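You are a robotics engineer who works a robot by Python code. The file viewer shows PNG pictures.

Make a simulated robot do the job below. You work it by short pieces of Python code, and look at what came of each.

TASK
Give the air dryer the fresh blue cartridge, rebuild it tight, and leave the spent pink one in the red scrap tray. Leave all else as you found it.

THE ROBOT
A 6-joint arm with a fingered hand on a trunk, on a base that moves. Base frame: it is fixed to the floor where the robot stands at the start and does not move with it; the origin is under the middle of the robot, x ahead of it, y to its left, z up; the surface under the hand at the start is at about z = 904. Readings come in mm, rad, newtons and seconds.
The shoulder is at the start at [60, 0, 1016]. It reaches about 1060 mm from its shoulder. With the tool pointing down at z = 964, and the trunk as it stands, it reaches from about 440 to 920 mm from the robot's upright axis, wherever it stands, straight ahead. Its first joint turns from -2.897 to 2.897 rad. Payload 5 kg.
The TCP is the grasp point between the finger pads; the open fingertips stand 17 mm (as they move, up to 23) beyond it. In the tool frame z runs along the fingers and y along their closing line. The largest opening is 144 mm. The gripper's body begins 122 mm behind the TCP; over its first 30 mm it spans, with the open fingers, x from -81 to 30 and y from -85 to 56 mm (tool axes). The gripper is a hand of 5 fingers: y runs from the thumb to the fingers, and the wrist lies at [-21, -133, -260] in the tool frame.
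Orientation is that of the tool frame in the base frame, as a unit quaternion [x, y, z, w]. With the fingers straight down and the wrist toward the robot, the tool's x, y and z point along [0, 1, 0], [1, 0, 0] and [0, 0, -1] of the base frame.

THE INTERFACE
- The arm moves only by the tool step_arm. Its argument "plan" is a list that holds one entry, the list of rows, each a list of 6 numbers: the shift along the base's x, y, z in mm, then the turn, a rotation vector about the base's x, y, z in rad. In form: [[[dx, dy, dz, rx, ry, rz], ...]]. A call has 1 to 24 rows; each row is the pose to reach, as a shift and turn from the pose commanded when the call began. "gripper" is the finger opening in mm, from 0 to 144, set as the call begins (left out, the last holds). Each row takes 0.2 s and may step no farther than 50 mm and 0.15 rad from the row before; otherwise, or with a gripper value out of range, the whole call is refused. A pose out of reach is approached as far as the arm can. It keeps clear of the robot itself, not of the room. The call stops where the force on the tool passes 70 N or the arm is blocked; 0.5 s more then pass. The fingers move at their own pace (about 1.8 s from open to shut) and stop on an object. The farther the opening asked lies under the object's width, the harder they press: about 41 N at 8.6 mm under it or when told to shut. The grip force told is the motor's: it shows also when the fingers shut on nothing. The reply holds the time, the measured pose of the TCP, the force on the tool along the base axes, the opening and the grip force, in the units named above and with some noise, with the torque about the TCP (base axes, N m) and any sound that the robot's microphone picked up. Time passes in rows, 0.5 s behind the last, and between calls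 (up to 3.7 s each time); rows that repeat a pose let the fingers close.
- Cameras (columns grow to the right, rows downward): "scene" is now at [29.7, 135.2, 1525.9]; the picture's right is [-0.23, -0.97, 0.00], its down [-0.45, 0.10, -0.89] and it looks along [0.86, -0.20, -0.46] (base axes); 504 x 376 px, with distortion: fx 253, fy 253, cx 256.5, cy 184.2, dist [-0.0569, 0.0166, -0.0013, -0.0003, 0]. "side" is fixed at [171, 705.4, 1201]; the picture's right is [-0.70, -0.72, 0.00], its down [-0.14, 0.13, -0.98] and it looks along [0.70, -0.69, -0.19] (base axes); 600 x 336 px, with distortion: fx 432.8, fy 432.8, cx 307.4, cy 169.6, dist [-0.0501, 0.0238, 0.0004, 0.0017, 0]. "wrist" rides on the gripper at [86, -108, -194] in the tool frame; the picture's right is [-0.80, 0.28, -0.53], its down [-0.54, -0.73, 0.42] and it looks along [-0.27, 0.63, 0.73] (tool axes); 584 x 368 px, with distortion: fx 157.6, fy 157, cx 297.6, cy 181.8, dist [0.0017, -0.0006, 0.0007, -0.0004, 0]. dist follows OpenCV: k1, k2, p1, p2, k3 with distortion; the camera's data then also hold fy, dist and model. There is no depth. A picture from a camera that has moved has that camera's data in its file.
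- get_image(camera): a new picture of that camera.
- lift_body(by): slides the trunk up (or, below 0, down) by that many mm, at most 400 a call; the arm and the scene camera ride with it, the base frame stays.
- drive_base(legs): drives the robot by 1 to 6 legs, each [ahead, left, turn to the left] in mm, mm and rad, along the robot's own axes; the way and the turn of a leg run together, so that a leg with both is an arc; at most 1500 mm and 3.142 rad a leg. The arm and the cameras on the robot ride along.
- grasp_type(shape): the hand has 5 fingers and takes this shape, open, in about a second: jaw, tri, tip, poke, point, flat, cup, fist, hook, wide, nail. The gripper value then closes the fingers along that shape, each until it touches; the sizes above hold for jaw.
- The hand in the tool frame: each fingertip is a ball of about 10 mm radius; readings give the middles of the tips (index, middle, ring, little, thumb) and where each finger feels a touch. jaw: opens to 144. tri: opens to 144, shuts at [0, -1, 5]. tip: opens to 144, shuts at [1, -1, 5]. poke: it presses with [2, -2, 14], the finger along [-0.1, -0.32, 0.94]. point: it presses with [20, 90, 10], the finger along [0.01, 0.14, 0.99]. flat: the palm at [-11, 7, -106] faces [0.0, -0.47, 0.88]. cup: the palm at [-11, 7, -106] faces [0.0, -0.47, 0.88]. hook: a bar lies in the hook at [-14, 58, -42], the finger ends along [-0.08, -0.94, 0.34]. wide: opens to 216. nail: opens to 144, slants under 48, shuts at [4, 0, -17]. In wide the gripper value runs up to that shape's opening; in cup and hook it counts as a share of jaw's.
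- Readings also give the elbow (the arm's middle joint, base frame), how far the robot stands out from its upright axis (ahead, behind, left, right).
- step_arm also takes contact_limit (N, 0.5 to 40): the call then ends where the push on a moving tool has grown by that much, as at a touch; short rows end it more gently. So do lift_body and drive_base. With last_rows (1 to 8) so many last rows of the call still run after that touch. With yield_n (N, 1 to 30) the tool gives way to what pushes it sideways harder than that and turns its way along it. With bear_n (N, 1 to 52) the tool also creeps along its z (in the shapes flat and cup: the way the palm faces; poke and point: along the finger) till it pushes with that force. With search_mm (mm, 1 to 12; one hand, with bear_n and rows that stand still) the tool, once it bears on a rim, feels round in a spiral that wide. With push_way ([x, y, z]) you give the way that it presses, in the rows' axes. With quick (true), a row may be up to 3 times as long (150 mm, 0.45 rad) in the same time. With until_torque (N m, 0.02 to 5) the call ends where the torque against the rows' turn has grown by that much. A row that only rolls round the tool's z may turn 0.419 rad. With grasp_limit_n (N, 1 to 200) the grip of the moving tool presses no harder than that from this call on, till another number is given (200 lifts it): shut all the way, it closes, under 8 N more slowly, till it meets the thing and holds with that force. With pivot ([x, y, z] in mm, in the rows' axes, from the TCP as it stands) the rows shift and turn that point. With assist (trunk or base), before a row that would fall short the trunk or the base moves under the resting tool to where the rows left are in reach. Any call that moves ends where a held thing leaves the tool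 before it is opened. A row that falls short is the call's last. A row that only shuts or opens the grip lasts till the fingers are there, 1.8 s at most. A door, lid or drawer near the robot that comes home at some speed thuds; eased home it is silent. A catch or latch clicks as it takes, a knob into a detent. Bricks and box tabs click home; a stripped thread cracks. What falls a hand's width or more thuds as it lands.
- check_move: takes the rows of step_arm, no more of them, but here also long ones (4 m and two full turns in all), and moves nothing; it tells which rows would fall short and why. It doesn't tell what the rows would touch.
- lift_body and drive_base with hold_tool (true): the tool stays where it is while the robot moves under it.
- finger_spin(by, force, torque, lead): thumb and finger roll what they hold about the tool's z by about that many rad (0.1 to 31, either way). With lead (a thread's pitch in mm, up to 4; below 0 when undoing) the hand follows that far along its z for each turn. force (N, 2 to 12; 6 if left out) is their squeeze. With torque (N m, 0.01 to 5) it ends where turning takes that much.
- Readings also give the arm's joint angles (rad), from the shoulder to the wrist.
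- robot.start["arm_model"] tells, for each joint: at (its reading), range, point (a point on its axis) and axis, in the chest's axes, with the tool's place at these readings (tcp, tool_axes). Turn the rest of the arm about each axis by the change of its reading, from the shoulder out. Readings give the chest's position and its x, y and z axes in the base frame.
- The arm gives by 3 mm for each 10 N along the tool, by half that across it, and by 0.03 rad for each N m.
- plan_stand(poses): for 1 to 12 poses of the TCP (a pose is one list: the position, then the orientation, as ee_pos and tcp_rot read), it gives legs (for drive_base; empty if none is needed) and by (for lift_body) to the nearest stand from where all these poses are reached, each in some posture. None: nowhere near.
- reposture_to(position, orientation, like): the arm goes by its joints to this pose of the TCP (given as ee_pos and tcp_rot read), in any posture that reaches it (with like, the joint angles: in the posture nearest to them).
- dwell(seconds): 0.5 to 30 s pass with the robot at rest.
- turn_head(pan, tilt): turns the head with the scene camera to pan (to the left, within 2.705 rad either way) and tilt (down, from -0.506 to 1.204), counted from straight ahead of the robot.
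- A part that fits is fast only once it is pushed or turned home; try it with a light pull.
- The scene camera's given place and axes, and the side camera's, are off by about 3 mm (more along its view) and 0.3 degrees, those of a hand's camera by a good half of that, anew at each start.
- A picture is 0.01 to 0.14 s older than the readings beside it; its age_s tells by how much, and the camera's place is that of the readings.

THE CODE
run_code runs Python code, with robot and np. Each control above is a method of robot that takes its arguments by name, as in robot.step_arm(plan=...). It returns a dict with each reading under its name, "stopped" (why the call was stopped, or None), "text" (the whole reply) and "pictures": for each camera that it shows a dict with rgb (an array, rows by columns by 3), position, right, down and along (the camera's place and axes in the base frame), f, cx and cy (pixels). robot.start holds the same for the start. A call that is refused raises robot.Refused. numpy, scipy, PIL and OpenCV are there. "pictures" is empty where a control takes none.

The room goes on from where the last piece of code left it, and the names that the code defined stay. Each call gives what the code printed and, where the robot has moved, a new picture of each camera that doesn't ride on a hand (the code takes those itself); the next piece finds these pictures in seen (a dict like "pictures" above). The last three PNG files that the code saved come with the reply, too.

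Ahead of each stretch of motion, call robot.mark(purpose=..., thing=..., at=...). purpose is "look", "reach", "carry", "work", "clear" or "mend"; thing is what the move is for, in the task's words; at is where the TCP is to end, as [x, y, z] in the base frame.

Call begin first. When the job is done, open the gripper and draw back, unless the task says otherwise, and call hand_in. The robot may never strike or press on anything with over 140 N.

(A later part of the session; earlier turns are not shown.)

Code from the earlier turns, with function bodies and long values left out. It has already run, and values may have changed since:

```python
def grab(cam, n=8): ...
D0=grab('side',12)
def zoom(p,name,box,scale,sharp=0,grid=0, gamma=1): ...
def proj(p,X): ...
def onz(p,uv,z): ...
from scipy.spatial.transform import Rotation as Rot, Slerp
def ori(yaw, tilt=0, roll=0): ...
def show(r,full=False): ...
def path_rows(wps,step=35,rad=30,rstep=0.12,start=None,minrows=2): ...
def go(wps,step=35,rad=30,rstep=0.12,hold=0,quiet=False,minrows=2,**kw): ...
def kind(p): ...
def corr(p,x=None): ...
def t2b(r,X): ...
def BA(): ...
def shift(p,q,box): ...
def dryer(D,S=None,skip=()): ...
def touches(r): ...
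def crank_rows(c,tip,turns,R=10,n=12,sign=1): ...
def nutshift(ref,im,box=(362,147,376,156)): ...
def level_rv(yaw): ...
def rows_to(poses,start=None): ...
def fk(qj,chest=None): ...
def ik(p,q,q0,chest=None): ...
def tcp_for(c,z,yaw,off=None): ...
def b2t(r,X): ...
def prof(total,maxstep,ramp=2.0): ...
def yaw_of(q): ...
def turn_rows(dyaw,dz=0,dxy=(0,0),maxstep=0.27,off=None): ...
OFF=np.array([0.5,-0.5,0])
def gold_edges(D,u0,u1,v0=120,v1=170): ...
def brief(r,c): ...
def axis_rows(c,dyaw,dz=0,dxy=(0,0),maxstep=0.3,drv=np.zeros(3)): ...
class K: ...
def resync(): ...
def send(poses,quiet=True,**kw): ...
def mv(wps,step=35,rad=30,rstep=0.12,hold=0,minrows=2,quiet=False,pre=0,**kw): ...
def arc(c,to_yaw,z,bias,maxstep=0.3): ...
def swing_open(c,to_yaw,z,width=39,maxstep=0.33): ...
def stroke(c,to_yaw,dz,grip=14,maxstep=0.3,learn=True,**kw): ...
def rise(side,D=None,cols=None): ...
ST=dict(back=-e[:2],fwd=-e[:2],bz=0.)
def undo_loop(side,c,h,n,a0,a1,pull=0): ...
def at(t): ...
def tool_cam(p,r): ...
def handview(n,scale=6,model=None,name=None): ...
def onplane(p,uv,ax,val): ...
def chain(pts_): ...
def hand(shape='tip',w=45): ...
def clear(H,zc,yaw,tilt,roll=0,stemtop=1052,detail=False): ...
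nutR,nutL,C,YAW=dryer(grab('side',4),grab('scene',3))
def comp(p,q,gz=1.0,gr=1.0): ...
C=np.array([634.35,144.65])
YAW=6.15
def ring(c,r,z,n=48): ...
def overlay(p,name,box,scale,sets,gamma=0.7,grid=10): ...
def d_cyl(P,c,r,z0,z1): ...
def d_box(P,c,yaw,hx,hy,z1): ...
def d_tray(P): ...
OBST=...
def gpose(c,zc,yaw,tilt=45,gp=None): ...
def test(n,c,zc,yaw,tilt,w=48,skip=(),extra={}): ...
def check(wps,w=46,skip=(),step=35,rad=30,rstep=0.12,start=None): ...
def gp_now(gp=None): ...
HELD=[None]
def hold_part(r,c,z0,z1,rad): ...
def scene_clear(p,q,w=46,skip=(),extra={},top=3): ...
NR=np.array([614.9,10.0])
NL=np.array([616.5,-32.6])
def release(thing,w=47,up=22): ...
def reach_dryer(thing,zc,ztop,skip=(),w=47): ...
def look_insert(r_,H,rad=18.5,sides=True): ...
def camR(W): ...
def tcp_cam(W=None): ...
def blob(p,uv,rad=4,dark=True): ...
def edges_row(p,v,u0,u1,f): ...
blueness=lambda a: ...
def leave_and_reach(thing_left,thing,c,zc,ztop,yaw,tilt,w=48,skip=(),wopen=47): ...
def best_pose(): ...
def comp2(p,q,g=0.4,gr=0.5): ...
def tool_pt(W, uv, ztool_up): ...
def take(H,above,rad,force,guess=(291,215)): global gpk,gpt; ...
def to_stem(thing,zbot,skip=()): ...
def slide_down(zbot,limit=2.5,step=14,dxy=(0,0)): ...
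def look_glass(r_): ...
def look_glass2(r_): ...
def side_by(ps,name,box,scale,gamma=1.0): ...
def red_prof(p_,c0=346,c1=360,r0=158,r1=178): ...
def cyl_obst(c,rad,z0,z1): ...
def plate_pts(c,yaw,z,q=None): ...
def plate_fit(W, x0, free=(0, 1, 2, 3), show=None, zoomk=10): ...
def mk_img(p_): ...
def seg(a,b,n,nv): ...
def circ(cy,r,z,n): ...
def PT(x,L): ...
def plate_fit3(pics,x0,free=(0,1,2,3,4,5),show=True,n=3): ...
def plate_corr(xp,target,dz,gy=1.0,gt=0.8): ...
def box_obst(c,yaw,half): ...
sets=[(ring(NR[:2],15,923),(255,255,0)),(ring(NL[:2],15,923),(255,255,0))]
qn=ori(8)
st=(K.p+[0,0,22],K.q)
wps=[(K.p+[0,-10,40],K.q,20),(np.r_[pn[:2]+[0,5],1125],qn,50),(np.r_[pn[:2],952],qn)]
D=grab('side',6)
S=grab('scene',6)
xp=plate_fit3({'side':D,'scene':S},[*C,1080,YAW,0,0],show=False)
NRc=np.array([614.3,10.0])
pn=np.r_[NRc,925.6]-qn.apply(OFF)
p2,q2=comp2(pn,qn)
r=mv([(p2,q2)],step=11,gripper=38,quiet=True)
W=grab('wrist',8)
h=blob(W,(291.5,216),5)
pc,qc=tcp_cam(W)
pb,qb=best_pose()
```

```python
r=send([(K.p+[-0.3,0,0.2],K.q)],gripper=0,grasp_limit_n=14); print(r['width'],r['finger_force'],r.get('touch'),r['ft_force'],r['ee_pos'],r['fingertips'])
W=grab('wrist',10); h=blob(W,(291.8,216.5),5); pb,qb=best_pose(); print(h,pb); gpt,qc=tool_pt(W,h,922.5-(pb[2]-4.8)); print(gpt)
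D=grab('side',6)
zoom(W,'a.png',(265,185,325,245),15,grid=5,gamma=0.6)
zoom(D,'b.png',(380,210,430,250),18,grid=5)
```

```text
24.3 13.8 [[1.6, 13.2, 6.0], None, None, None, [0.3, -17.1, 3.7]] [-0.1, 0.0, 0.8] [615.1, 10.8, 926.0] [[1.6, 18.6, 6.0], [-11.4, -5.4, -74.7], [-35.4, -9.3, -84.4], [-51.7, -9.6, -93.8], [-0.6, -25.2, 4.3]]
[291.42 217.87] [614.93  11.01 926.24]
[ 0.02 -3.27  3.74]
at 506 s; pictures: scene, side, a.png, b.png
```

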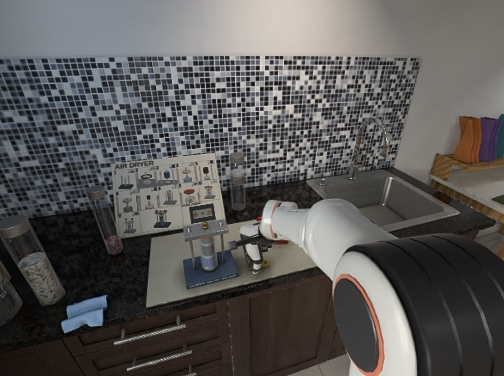

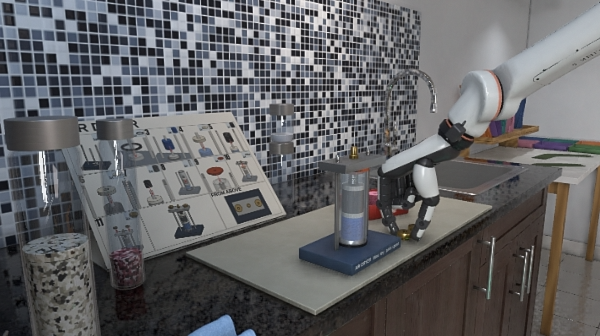

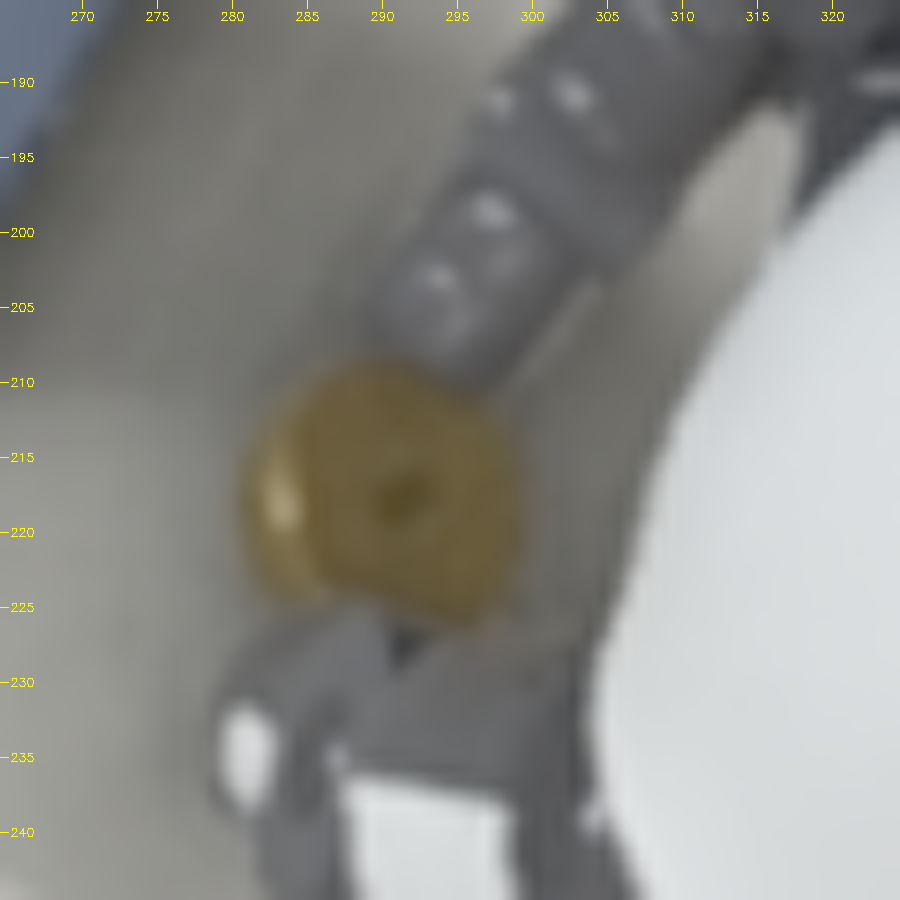

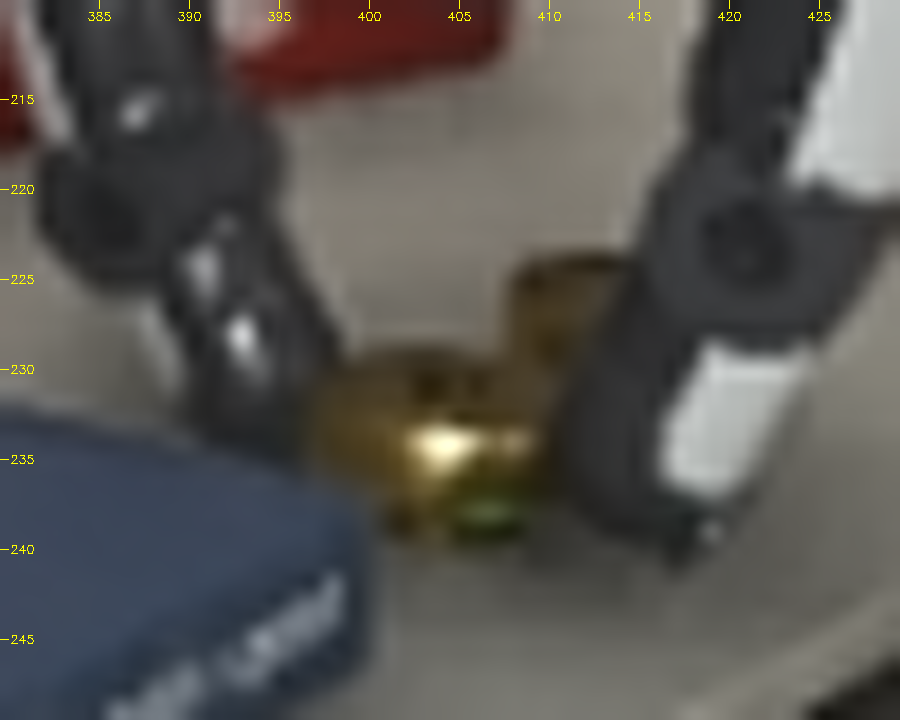

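```python
gpt=np.array([0.4,-2.6,3.7]); gpk=gpt+[0,0,16]
OBST.pop('NR',None)
HELD[0]=np.array([[gpt[0]+11*np.cos(a),gpt[1]+11*np.sin(a),z] for a in np.linspace(0,6.28,12) for z in (7,11)]+[[gpt[0],gpt[1],16.5]])
q=ori(YAW+70); p=np.r_[nutR,1095.5]-q.apply(gpk); print(p)
wps=[(K.p+[0,0,60],ori(14),40),(np.r_[K.p[:2]+[5,15],1135],ori(55),45),(np.r_[p[:2],1137],q,20),(p,q)]
print(check(wps,w=24,skip=('mat',),step=32,rstep=0.14)); print(check(wps,w=24,skip=('mat','rodR'),step=32,rstep=0.14))
print(robot.check_move(plan=[path_rows(wps,32,30,0.14,start=(K.p,K.q)).tolist()])['text'])
```

```text
[ 640.06  101.36 1115.2 ]
rows 13 worst [((5.2, 'rodR', 'part'), 12), ((9.0, 'NL', 'part'), 0), ((10.4, 'rodR', 'part'), 11)] min q6 0.49056901661880664 min q4 1.1720026858326964 max dq 0.1910102763833782
5.2
rows 13 worst [((9.0, 'NL', 'part'), 0), ((10.2, 'nipple', 'index'), 12), ((11.1, 'NL', 'part'), 1)] min q6 0.49056901661880664 min q4 1.1720026858326964 max dq 0.1910102763833782
9.0
every row is in reach
fingertips at the last pose, as now bent (base frame): [[643.0, 122.0, 1110.0], [652.0, 95.0, 1190.0], [673.0, 85.0, 1200.0], [688.0, 81.0, 1209.0], [635.0, 79.0, 1111.0]]
at 506 s; pictures: scene, side
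```

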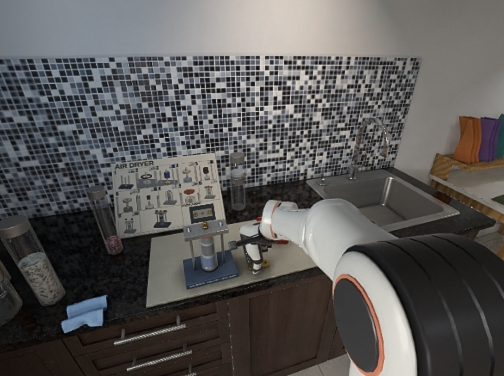

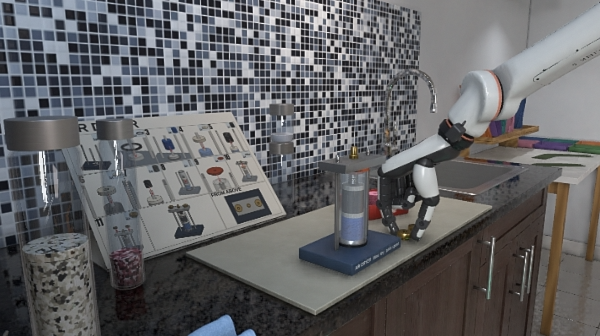

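```python
robot.mark(purpose="carry",thing="right thumb nut",at=[float(p[0]),float(p[1]),1105.0])
r=mv(wps,step=30,rstep=0.13)
print(r.get('touch'),r['width'])
def look_nut(c,side,ztop=None):
    global gpt,gpk
    D=grab('side',8); W=grab('wrist',10); S=grab('scene',8)
    pb,qb=best_pose(); b=pb+qb.apply(gpk); t=pb+qb.apply(gpt); print('bottom',b,'top',t,'rod',c)
    sets=[(ring(b[:2],8,b[2],24),(255,255,0)),(ring(t[:2],14,t[2],24),(255,255,0)),(ring(t[:2],3.4,t[2],10),(255,255,0)),(ring(c,2.5,1090,10),(255,0,0)),(ring(c,4.7,1080,12),(255,0,0)),(ring(C,5.2,1100.5,12),(255,0,0))]
    if side=='R':
        overlay(D,'a.png',(346,126,390,166),22,sets,grid=5); overlay(S,'b.png',(204,204,236,234),28,sets,grid=5)
    else:
        overlay(D,'a.png',(316,130,360,170),22,sets,grid=5); overlay(S,'b.png',(172,210,204,240),28,sets,grid=5)
    overlay(W,'c.png',(250,180,330,260),12,sets+[(plate_pts(C,YAW,1080),(0,255,0))],grid=10,gamma=0.7)
    return D,W,S
D,W,S=look_nut(nutR,'R')
```

```text
t: 509.5 | ee_pos: [640.5, 102.9, 1114.9] | tcp_rot: [0.119, 0.993, 0.001, 0.0] | ft_force: [1.4, 0.3, -1.4] | ft_torque: [-0.03, -0.02, 0.02] | width: 24.1 | finger_force: 14.1 | fingertips: [[0.6, 18.8, 6.1], [-12.1, -3.4, -82.6], [-36.0, -5.8, -93.3], [-51.8, -7.7, -99.7], [1.1, -25.2, 3.9]] | touch: [[0.7, 12.3, 6.4], -, -, -, [0.1, -16.6, 3.8]] | joint angles: [0.058, 0.354, 0.0, 1.213, 0.094, 1.766, -1.972] | joints allow a turn about the tool's z of: [3.142, -0.698]
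   err [ 0.44  1.54 -0.3 ] [ 0.11 -0.01  0.18]
[[0.7, 12.3, 6.4], None, None, None, [0.1, -16.6, 3.8]] 24.1
bottom [ 639.08  100.85 1095.16] top [ 639.07  100.81 1111.16] rod [639.05  98.94]
at 510 s; pictures: scene, side, a.png, b.png, c.png
```

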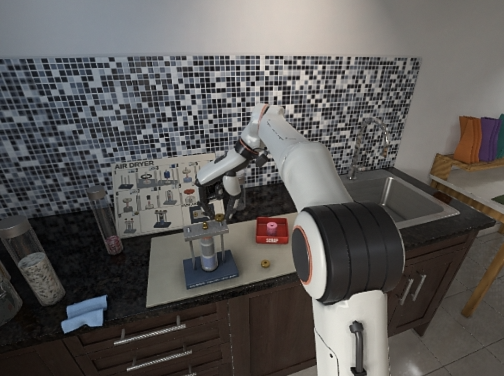

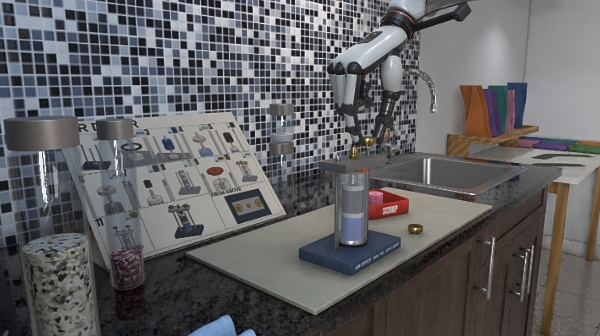

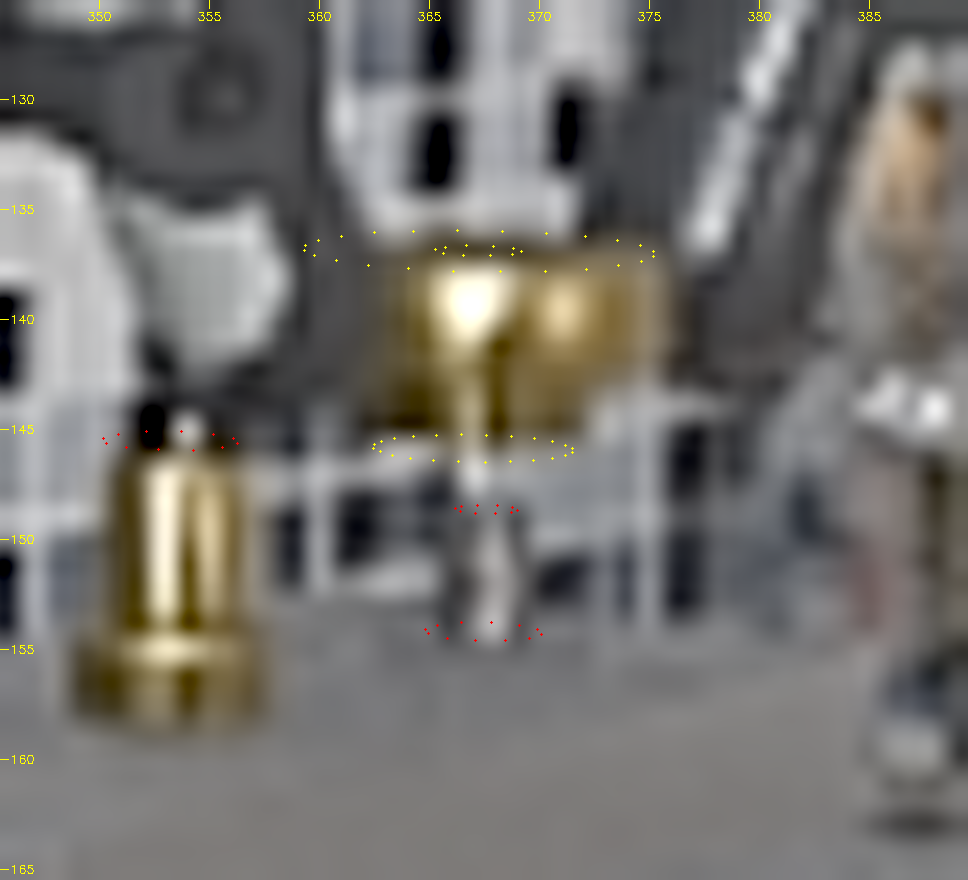

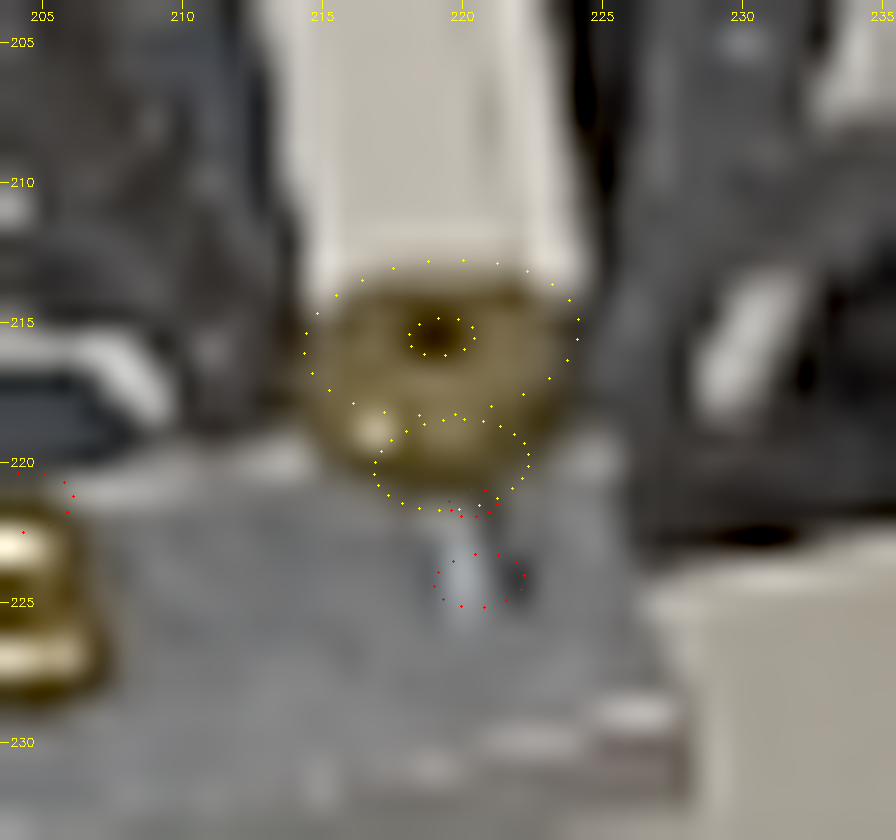

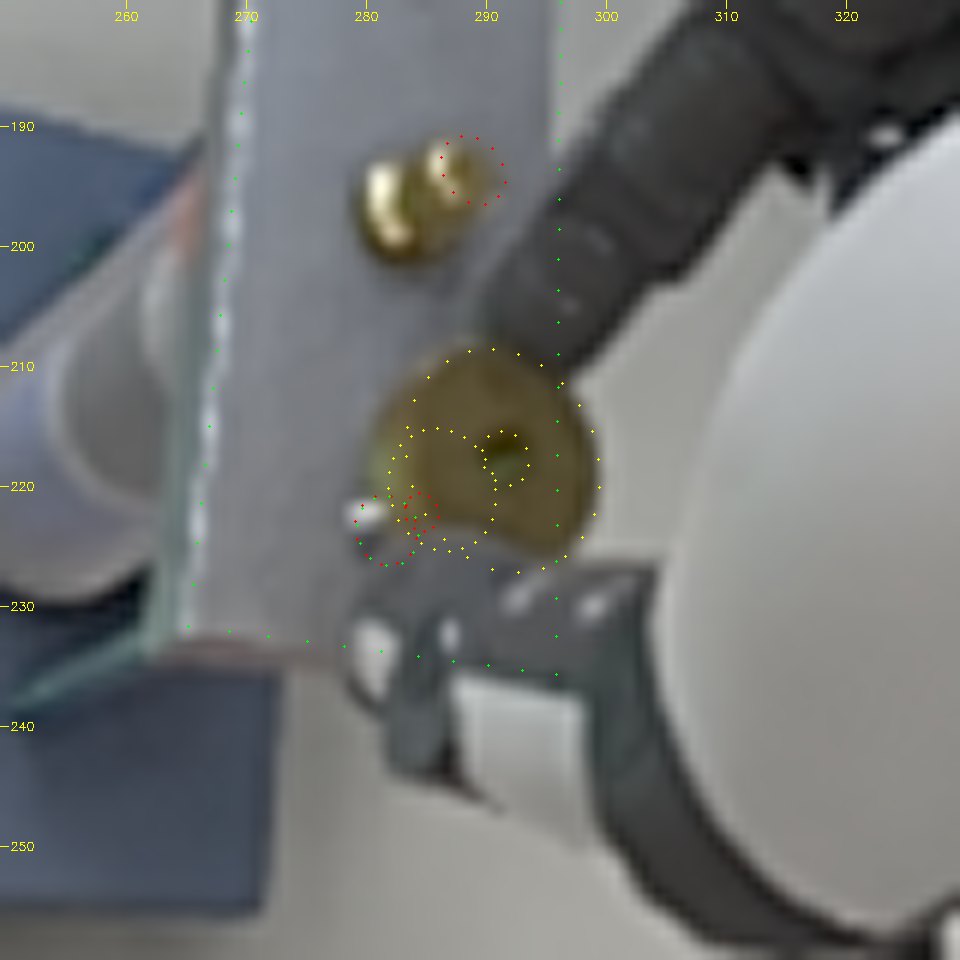

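```python
r=send([(K.p+[0,-1.0,-1.5],K.q),(K.p+[0,-1.5,-3.2],K.q)]); print(r['ft_force'])
D,W,S=look_nut(nutR,'R')
```

```text
[0.1, -0.2, 0.0]
bottom [ 639.97   99.15 1091.74] top [ 639.94   99.08 1107.74] rod [639.05  98.94]
at 510 s; pictures: scene, side, a.png, b.png, c.png
```

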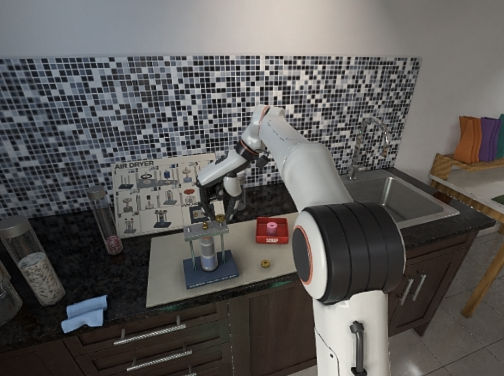

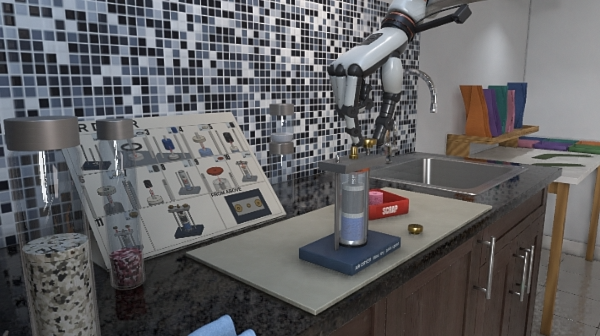

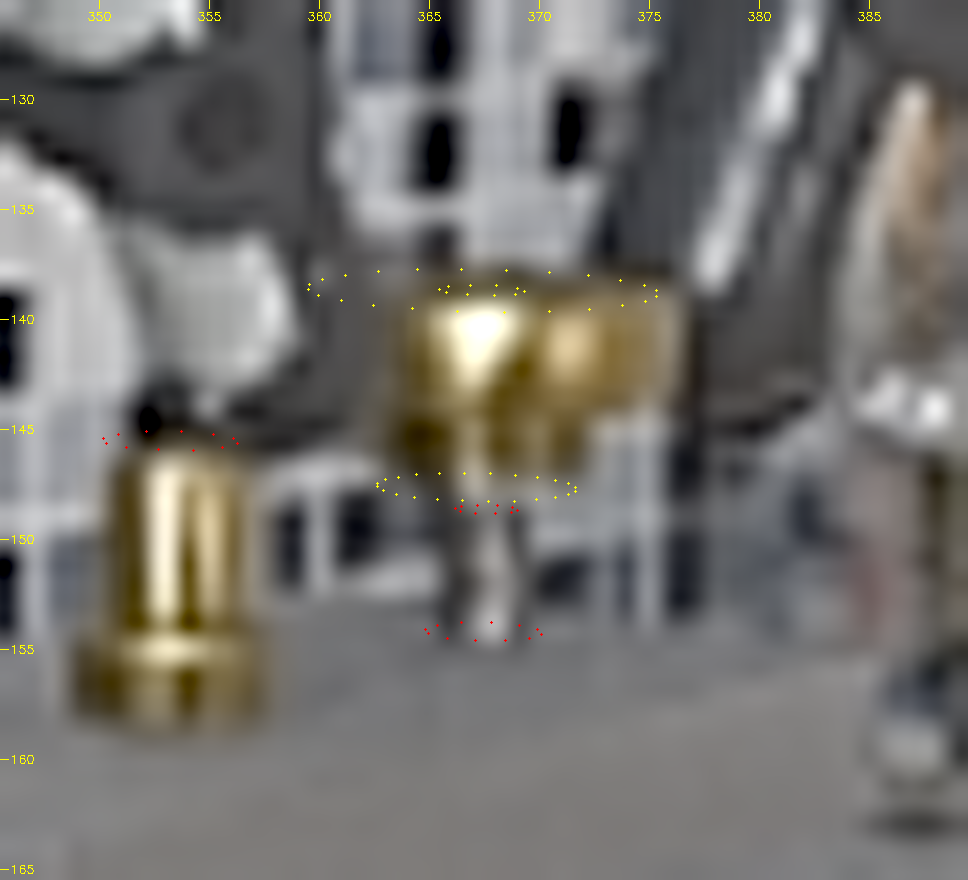

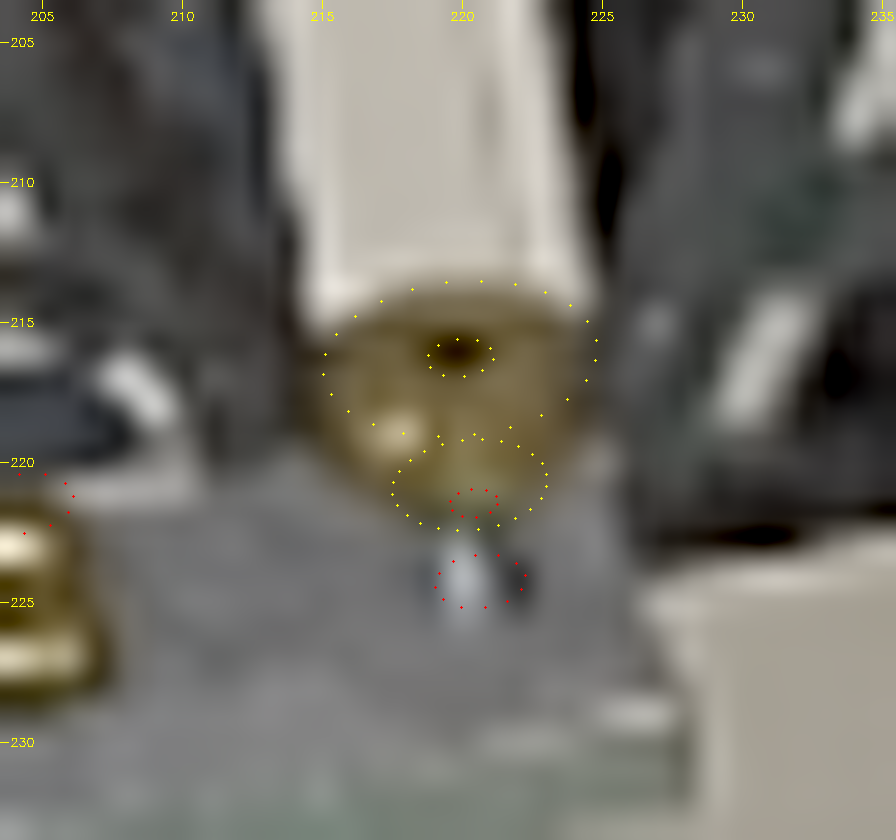

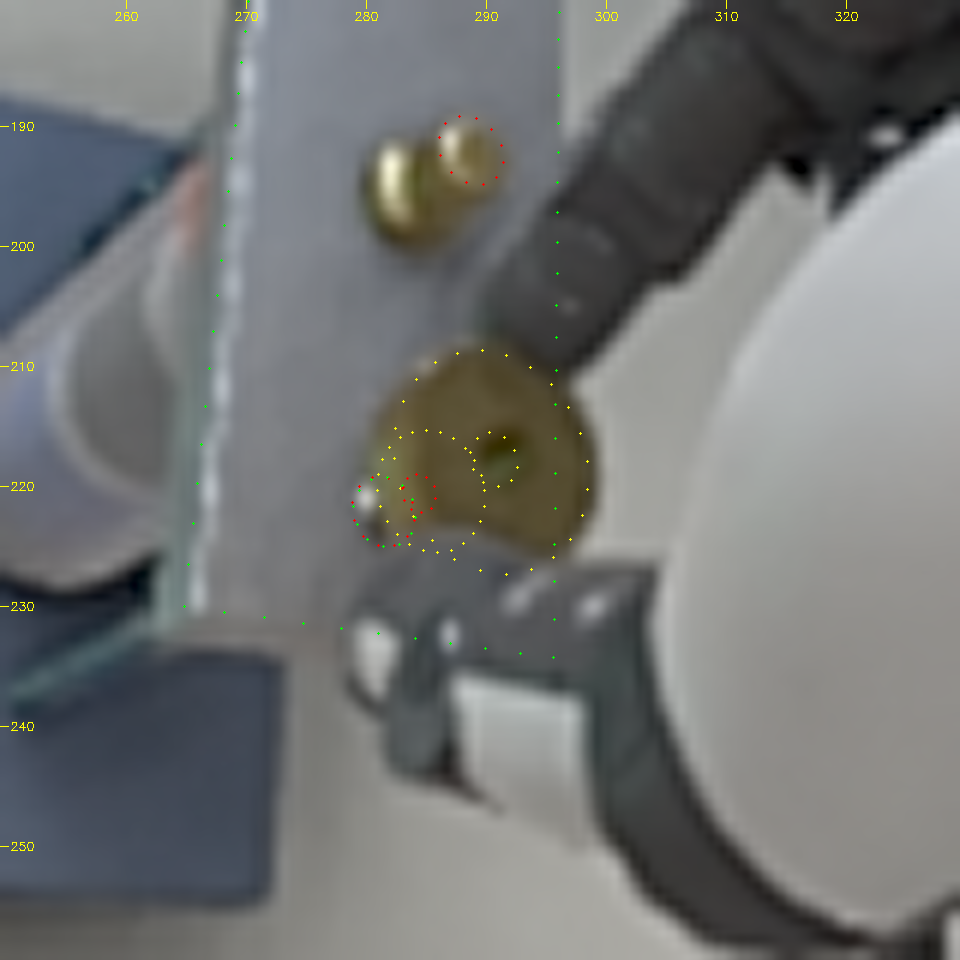

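```python
r=send([(K.p+[-0.3,0,-z],K.q) for z in np.linspace(1.5,11,7)],contact_limit=2.0); print(r['stopped'],r['ft_force'],r['ee_pos'],r['width'],r.get('touch'),r['t'],r.get('sound'))
D,W,S=look_nut(nutR,'R'); print('rise',rise('R',D))
side_by([D0,D],'b.png',(352,132,388,162),16)
```

```text
stopped in row 7: the force on the tool changed by as much as was asked; the commanded pose now lies on the row's line, as far along as the tool got [-1.1, -3.0, -1.5] [641.1, 101.5, 1102.5] 23.8 [[0.6, 12.1, 6.1], None, None, None, [1.0, -16.6, 4.4]] 512.3 None
bottom [ 639.48   98.77 1082.97] top [ 639.46   98.72 1098.97] rod [639.05  98.94]
rise 6.01
at 512 s; pictures: scene, side, c.png, tmp.png, b.png
```

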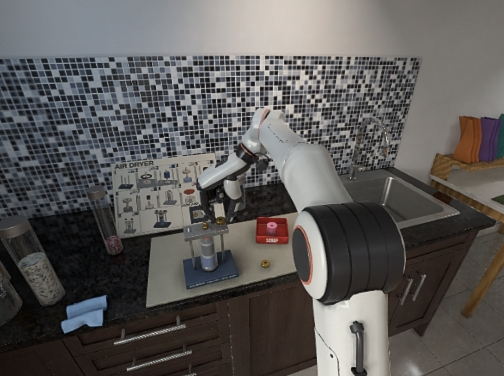

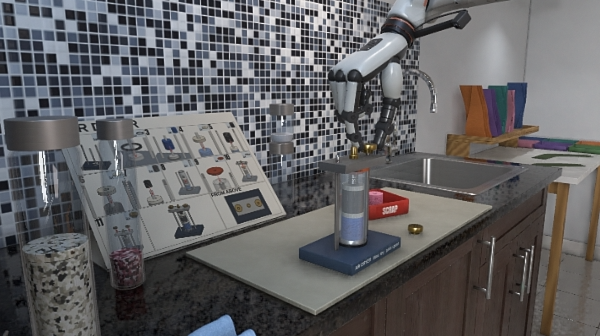

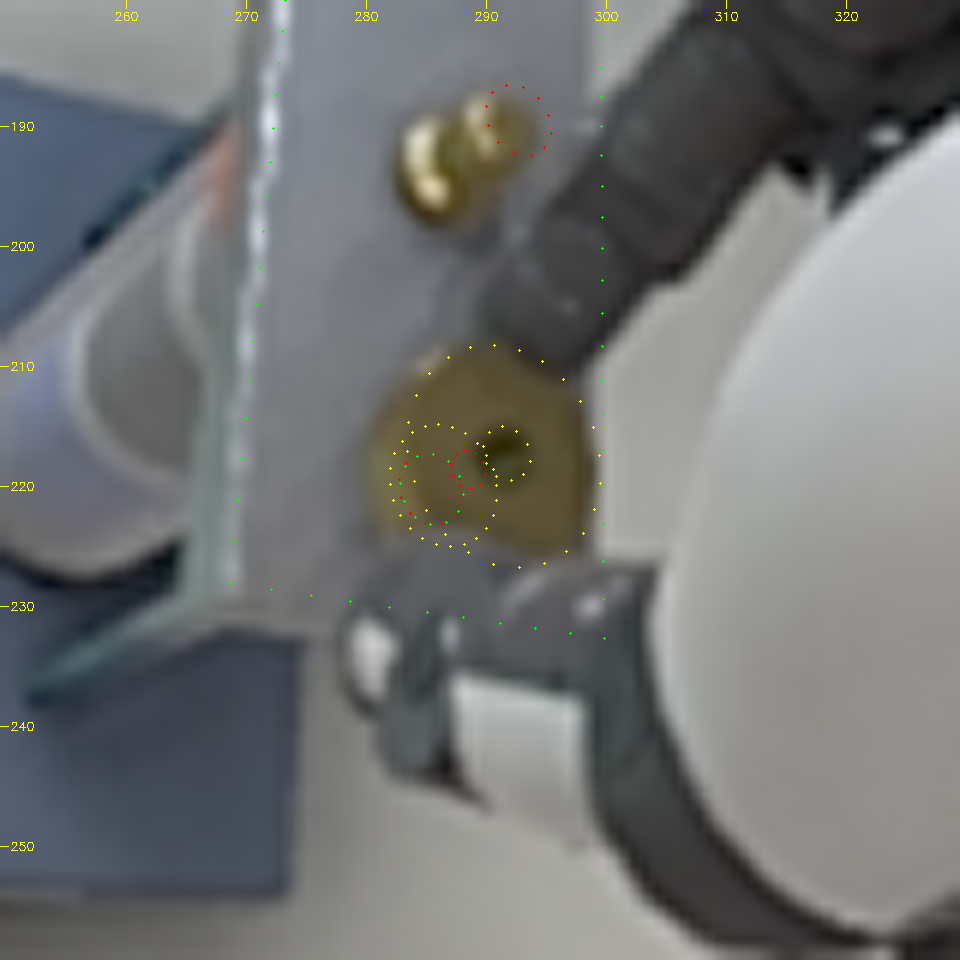

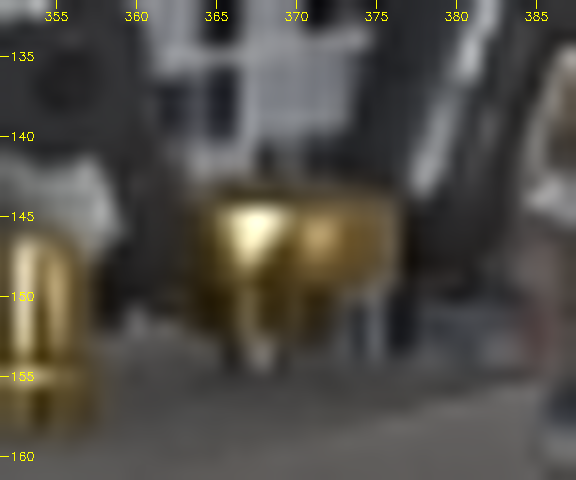

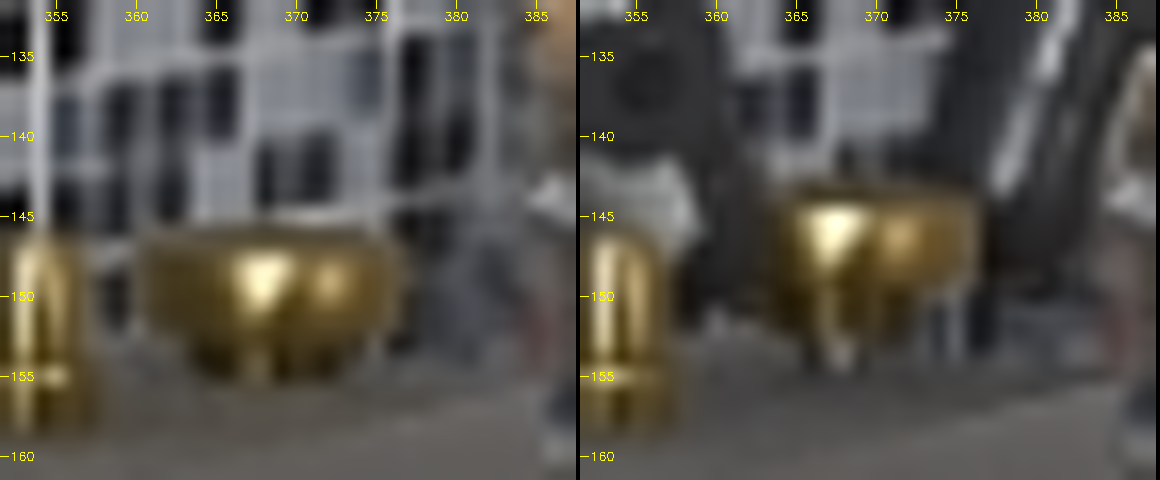

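```python
print(ST,OFF)
ST.update(back=np.zeros(2),fwd=np.zeros(2),bz=0.0)
OFF0=OFF.copy() if hasattr(OFF,'copy') else OFF
OFF=np.array([0.4,-2.0,0])
robot.mark(purpose="work",thing="right thumb nut",at=[float(nutR[0]),float(nutR[1]),1100.0])
r=send(arc(nutR,-55,K.p[2]-0.6,np.zeros(2),0.25),until_torque=0.25); e=brief(r,nutR); print(r['ft_torque'])
D=grab('side',8); print('rise',rise('R',D)); W=grab('wrist',6)
zoom(W,'a.png',(250,180,330,260),8,gamma=0.7)
side_by([D0,D],'b.png',(352,132,388,162),16)
```

```text
{'back': array([-1.01, -1.19]), 'fwd': array([ 1.68, -1.61]), 'bz': -1.4050000000002} [ 0.5 -0.5  0. ]
  t 514.8 yaw -55 exy [1.14 0.74] z 1101.0 F [-0.2, -1.2, -0.3] Tz 0.03 w 23.8 touch [[1.3, 13.3, 5.5], [0.9, -16.1, 4.2]]  
[-0.04, -0.07, 0.03]
rise 5.61
at 515 s; pictures: scene, side, a.png, tmp.png, b.png
```

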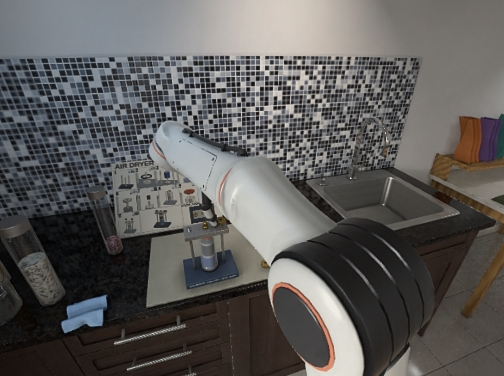

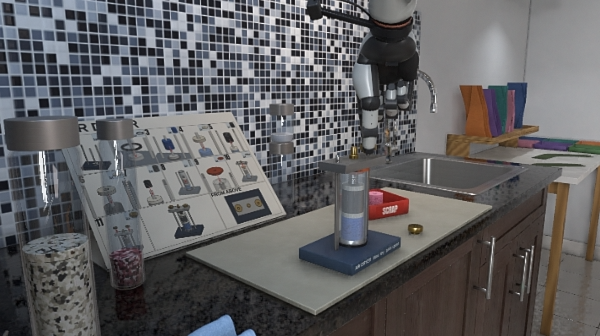

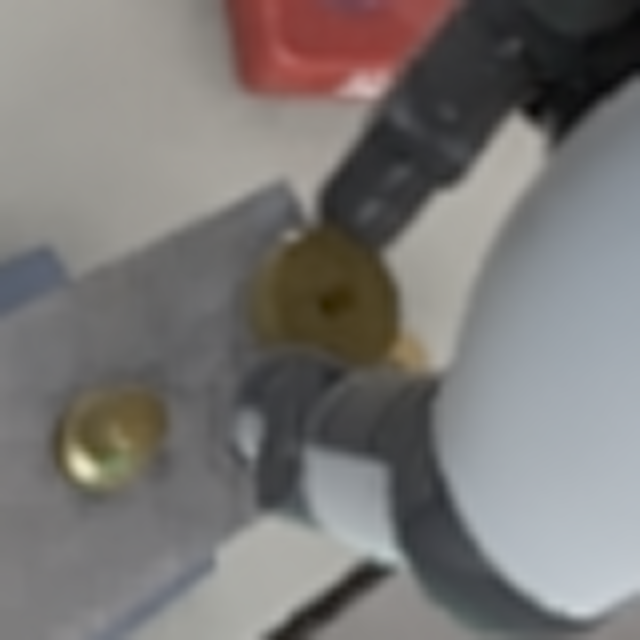

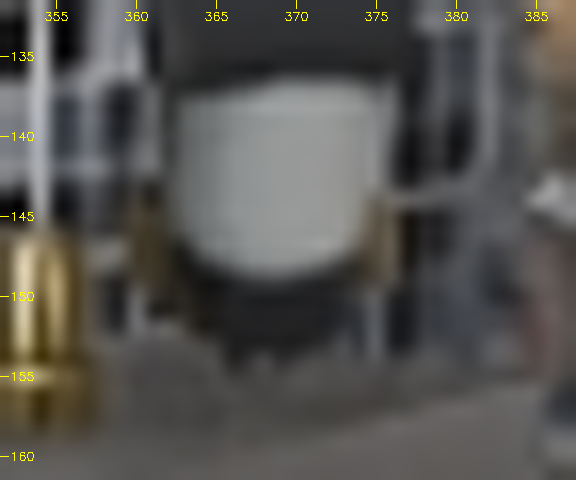

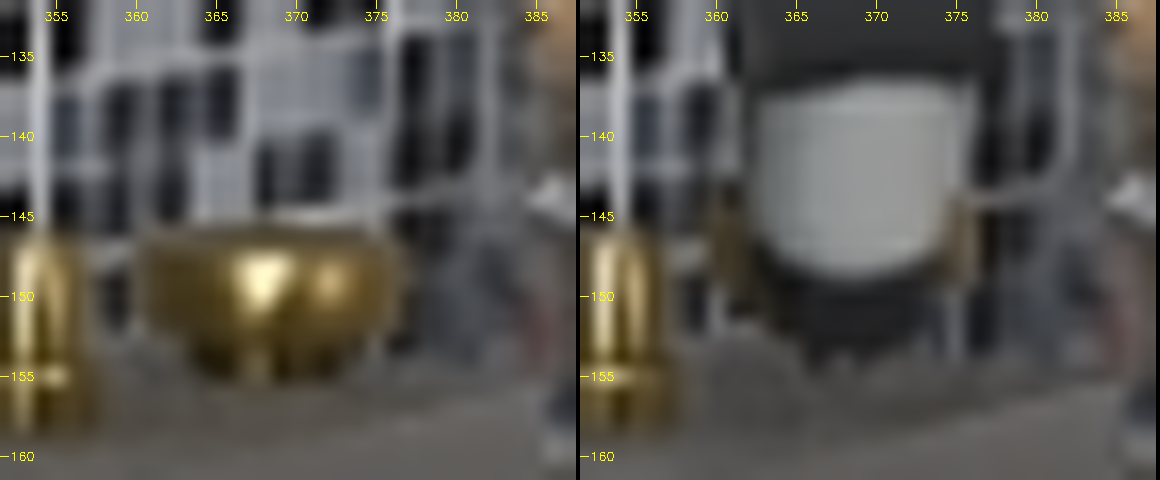

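```python
OFF=np.array([0.5,-1.0,0]); ST.update(back=np.array([-0.3,-0.5]),fwd=np.array([0.,-0.3]),bz=0.0)
RS=[]
def cycle(c,side,hi,lo,z,grip=14,guard=0.2,width=38):
    r,e=swing_open(c,hi,z,width=width)
    D=grab('side',6); h=rise(side,D); RS.append(h); print('  rise',h)
    r,e=stroke(c,lo,-0.45,grip=grip,until_torque=guard)
    return r,D
for i in range(2):
    r,D=cycle(nutR,'R',78,-57,1101.2)
    if r['stopped']: break
side_by([D0,D],'b.png',(352,132,388,162),16)
```

```text
t 518.4 yaw 78 exy [0.85 0.22] z 1102.7 F [1.3, -1.3, 0.7] Tz -0.04 w 41.4 touch [[5.4, 40.3, 2.7]]  
  rise 5.55
  t 522.0 yaw -57 exy [0.91 0.96] z 1101.6 F [2.2, 1.9, 0.0] Tz 0.04 w 25.3 touch [[1.3, 14.4, 4.9], [-0.1, -14.7, 3.6]]  
  t 525.9 yaw 78 exy [-0.15 -0.28] z 1099.8 F [1.0, -1.4, 1.0] Tz -0.03 w 38.1 touch [[5.7, 39.8, 2.6]]  
  rise 4.95
  t 529.1 yaw -58 exy [ 1.21 -0.04] z 1101.3 F [4.5, -0.1, 0.1] Tz 0.0 w 24.9 touch [[-0.6, 14.1, 5.7], [1.5, -16.0, 3.7]]
at 529 s; pictures: scene, side, tmp.png, b.png
```

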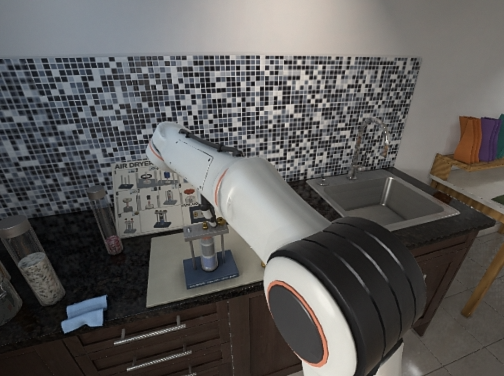

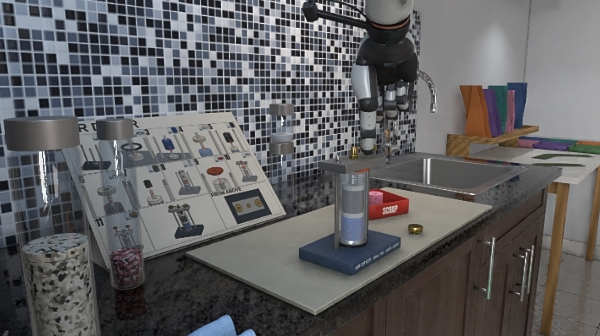

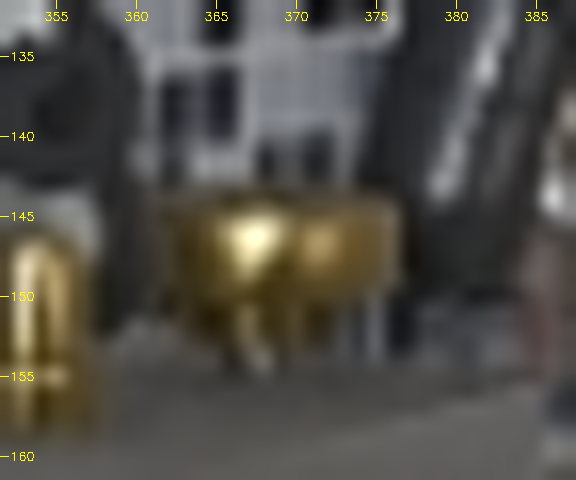

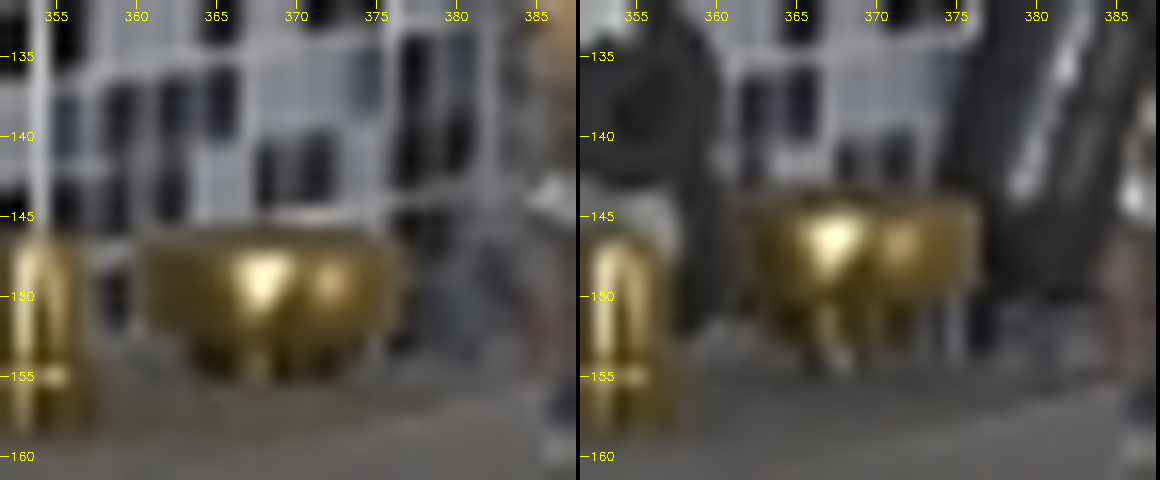

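```python
print(ST)
for i in range(4):
    z=1099.9+max(0,RS[-1]-0.45-2.9)
    r,D=cycle(nutR,'R',72,-58,min(z,1101.2))
    if r['stopped']: break
print(ST,RS)
side_by([D0,D],'b.png',(352,132,388,162),16)
```

```text
{'back': array([-0.58, -0.48]), 'fwd': array([ 1.  , -0.03]), 'bz': -0.03999999999996373}
  t 533.5 yaw 72 exy [-0.55 -0.11] z 1100.5 F [-0.5, -0.6, -0.6] Tz 0.0 w 37.6 touch []  
  rise 4.27
  t 536.9 yaw -58 exy [1.53 0.46] z 1100.2 F [2.6, 0.6, -0.8] Tz 0.03 w 23.9 touch [[-0.2, 13.8, 6.0], [0.3, -15.1, 4.1]]  
  t 540.5 yaw 72 exy [ 0.56 -0.31] z 1101.8 F [-0.1, -0.4, -0.2] Tz 0.0 w 38.1 touch []  
  rise 3.84
  t 544.1 yaw -58 exy [2.03 0.76] z 1100.7 F [1.3, -0.3, 1.3] Tz 0.02 w 22.9 touch [[1.8, 13.8, 6.2], [-0.2, -15.5, 4.3]]  
  t 547.8 yaw 72 exy [-0.65  0.89] z 1100.5 F [-0.2, -0.1, -0.6] Tz -0.02 w 36.4 touch []  
  rise 3.41
  t 551.4 yaw -58 exy [1.83 1.26] z 1101.0 F [3.4, 0.3, 0.2] Tz -0.01 w 24.8 touch [[-0.1, 14.1, 5.4], [-1.3, -15.3, 4.1]]  
  t 555.8 yaw 72 exy [ 0.56 -0.71] z 1100.7 F [0.3, -0.4, 1.3] Tz 0.0 w 38.4 touch []  
  rise 2.9
  t 559.6 yaw -58 exy [ 1.32 -0.14] z 1099.4 F [-0.7, -0.1, 0.4] Tz 0.02 w 26.0 touch [[0.0, 13.6, 5.3], [1.2, -14.2, 4.5]]  
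{'back': array([-0.54, -0.38]), 'fwd': array([2.  , 0.04]), 'bz': -0.4919999999998256} [np.float64(5.55), np.float64(4.95), np.float64(4.27), np.float64(3.84), np.float64(3.41), np.float64(2.9)]
at 560 s; pictures: scene, side, tmp.png, b.png
```

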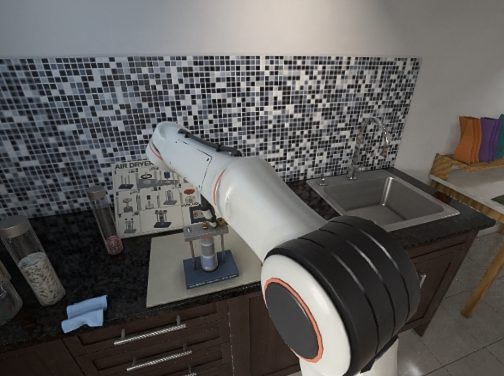

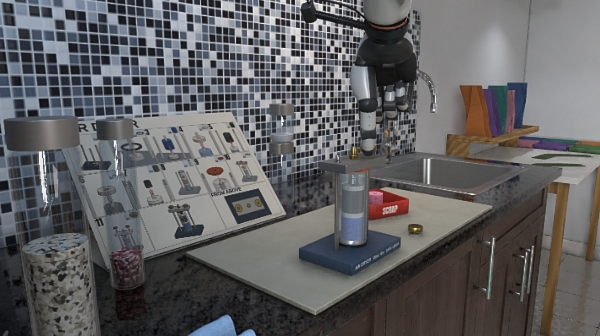

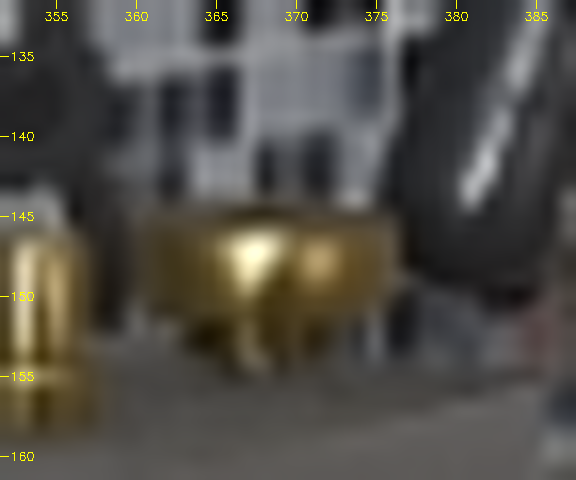

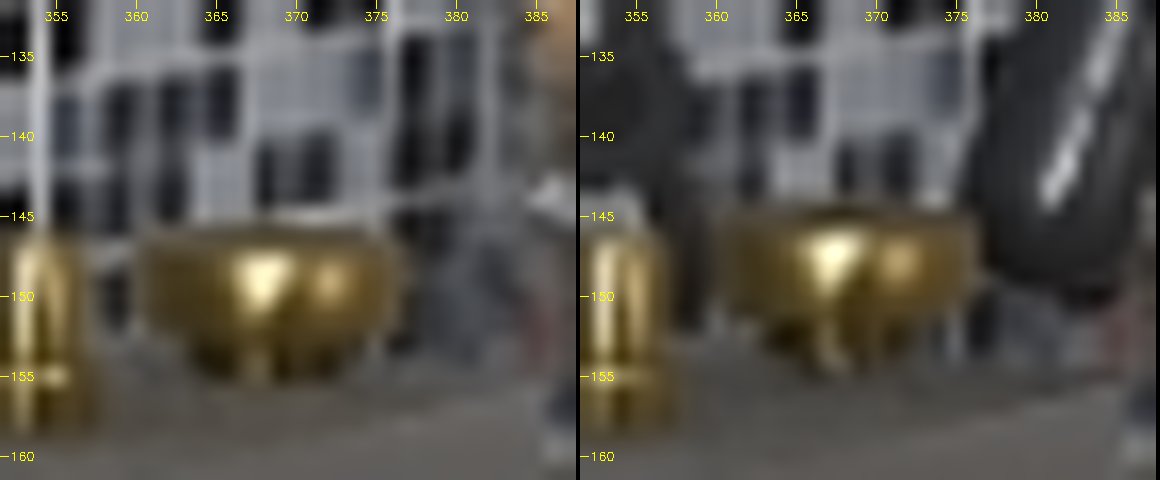

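```python
for i in range(4):
    r,D=cycle(nutR,'R',72,-58,1099.9,guard=0.15)
    if r['stopped']: break
print(ST,RS)
side_by([D0,D],'b.png',(352,132,388,162),16)
```

```text
t 563.3 yaw 72 exy [-1.45  0.89] z 1100.3 F [0.0, 0.7, 0.2] Tz -0.01 w 39.3 touch []  
  rise 2.56
  t 567.5 yaw -58 exy [1.63 0.76] z 1099.0 F [1.8, 1.6, 0.6] Tz 0.05 w 26.9 touch [[0.9, 12.9, 5.5], [-0.1, -15.6, 3.6]]  
  t 571.1 yaw 72 exy [-0.15 -0.61] z 1100.9 F [-0.3, 0.6, -0.5] Tz 0.01 w 40.5 touch []  
  rise 2.16
  t 574.7 yaw -58 exy [1.73 1.96] z 1099.7 F [0.6, 0.5, 1.2] Tz 0.02 w 27.6 touch [[0.8, 14.3, 4.7], [-1.4, -16.0, 4.6]]  
  t 578.8 yaw 72 exy [-0.95 -1.01] z 1099.4 F [-0.9, 0.4, -0.4] Tz 0.01 w 38.0 touch []  
  rise 1.66
  t 582.4 yaw -58 exy [2.83 1.06] z 1098.9 F [-4.6, 2.7, -0.7] Tz 0.04 w 25.1 touch [[1.2, 14.8, 5.1], [-1.9, -14.5, 4.3]]  
  t 586.1 yaw 72 exy [0.76 0.29] z 1099.5 F [-1.5, -0.2, 0.4] Tz -0.01 w 40.6 touch []  
  rise 1.28
  t 590.0 yaw -58 exy [ 1.33 -0.54] z 1097.2 F [-0.5, -3.1, -0.3] Tz 0.02 w 23.4 touch [[0.5, 14.2, 6.5], [-0.9, -14.7, 4.0]]  
{'back': array([ 0.17, -0.2 ]), 'fwd': array([1.59, 0.3 ]), 'bz': -0.6919999999997346} [np.float64(5.55), np.float64(4.95), np.float64(4.27), np.float64(3.84), np.float64(3.41), np.float64(2.9), np.float64(2.56), np.float64(2.16), np.float64(1.66), np.float64(1.28)]
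at 590 s; pictures: scene, side, tmp.png, b.png
```

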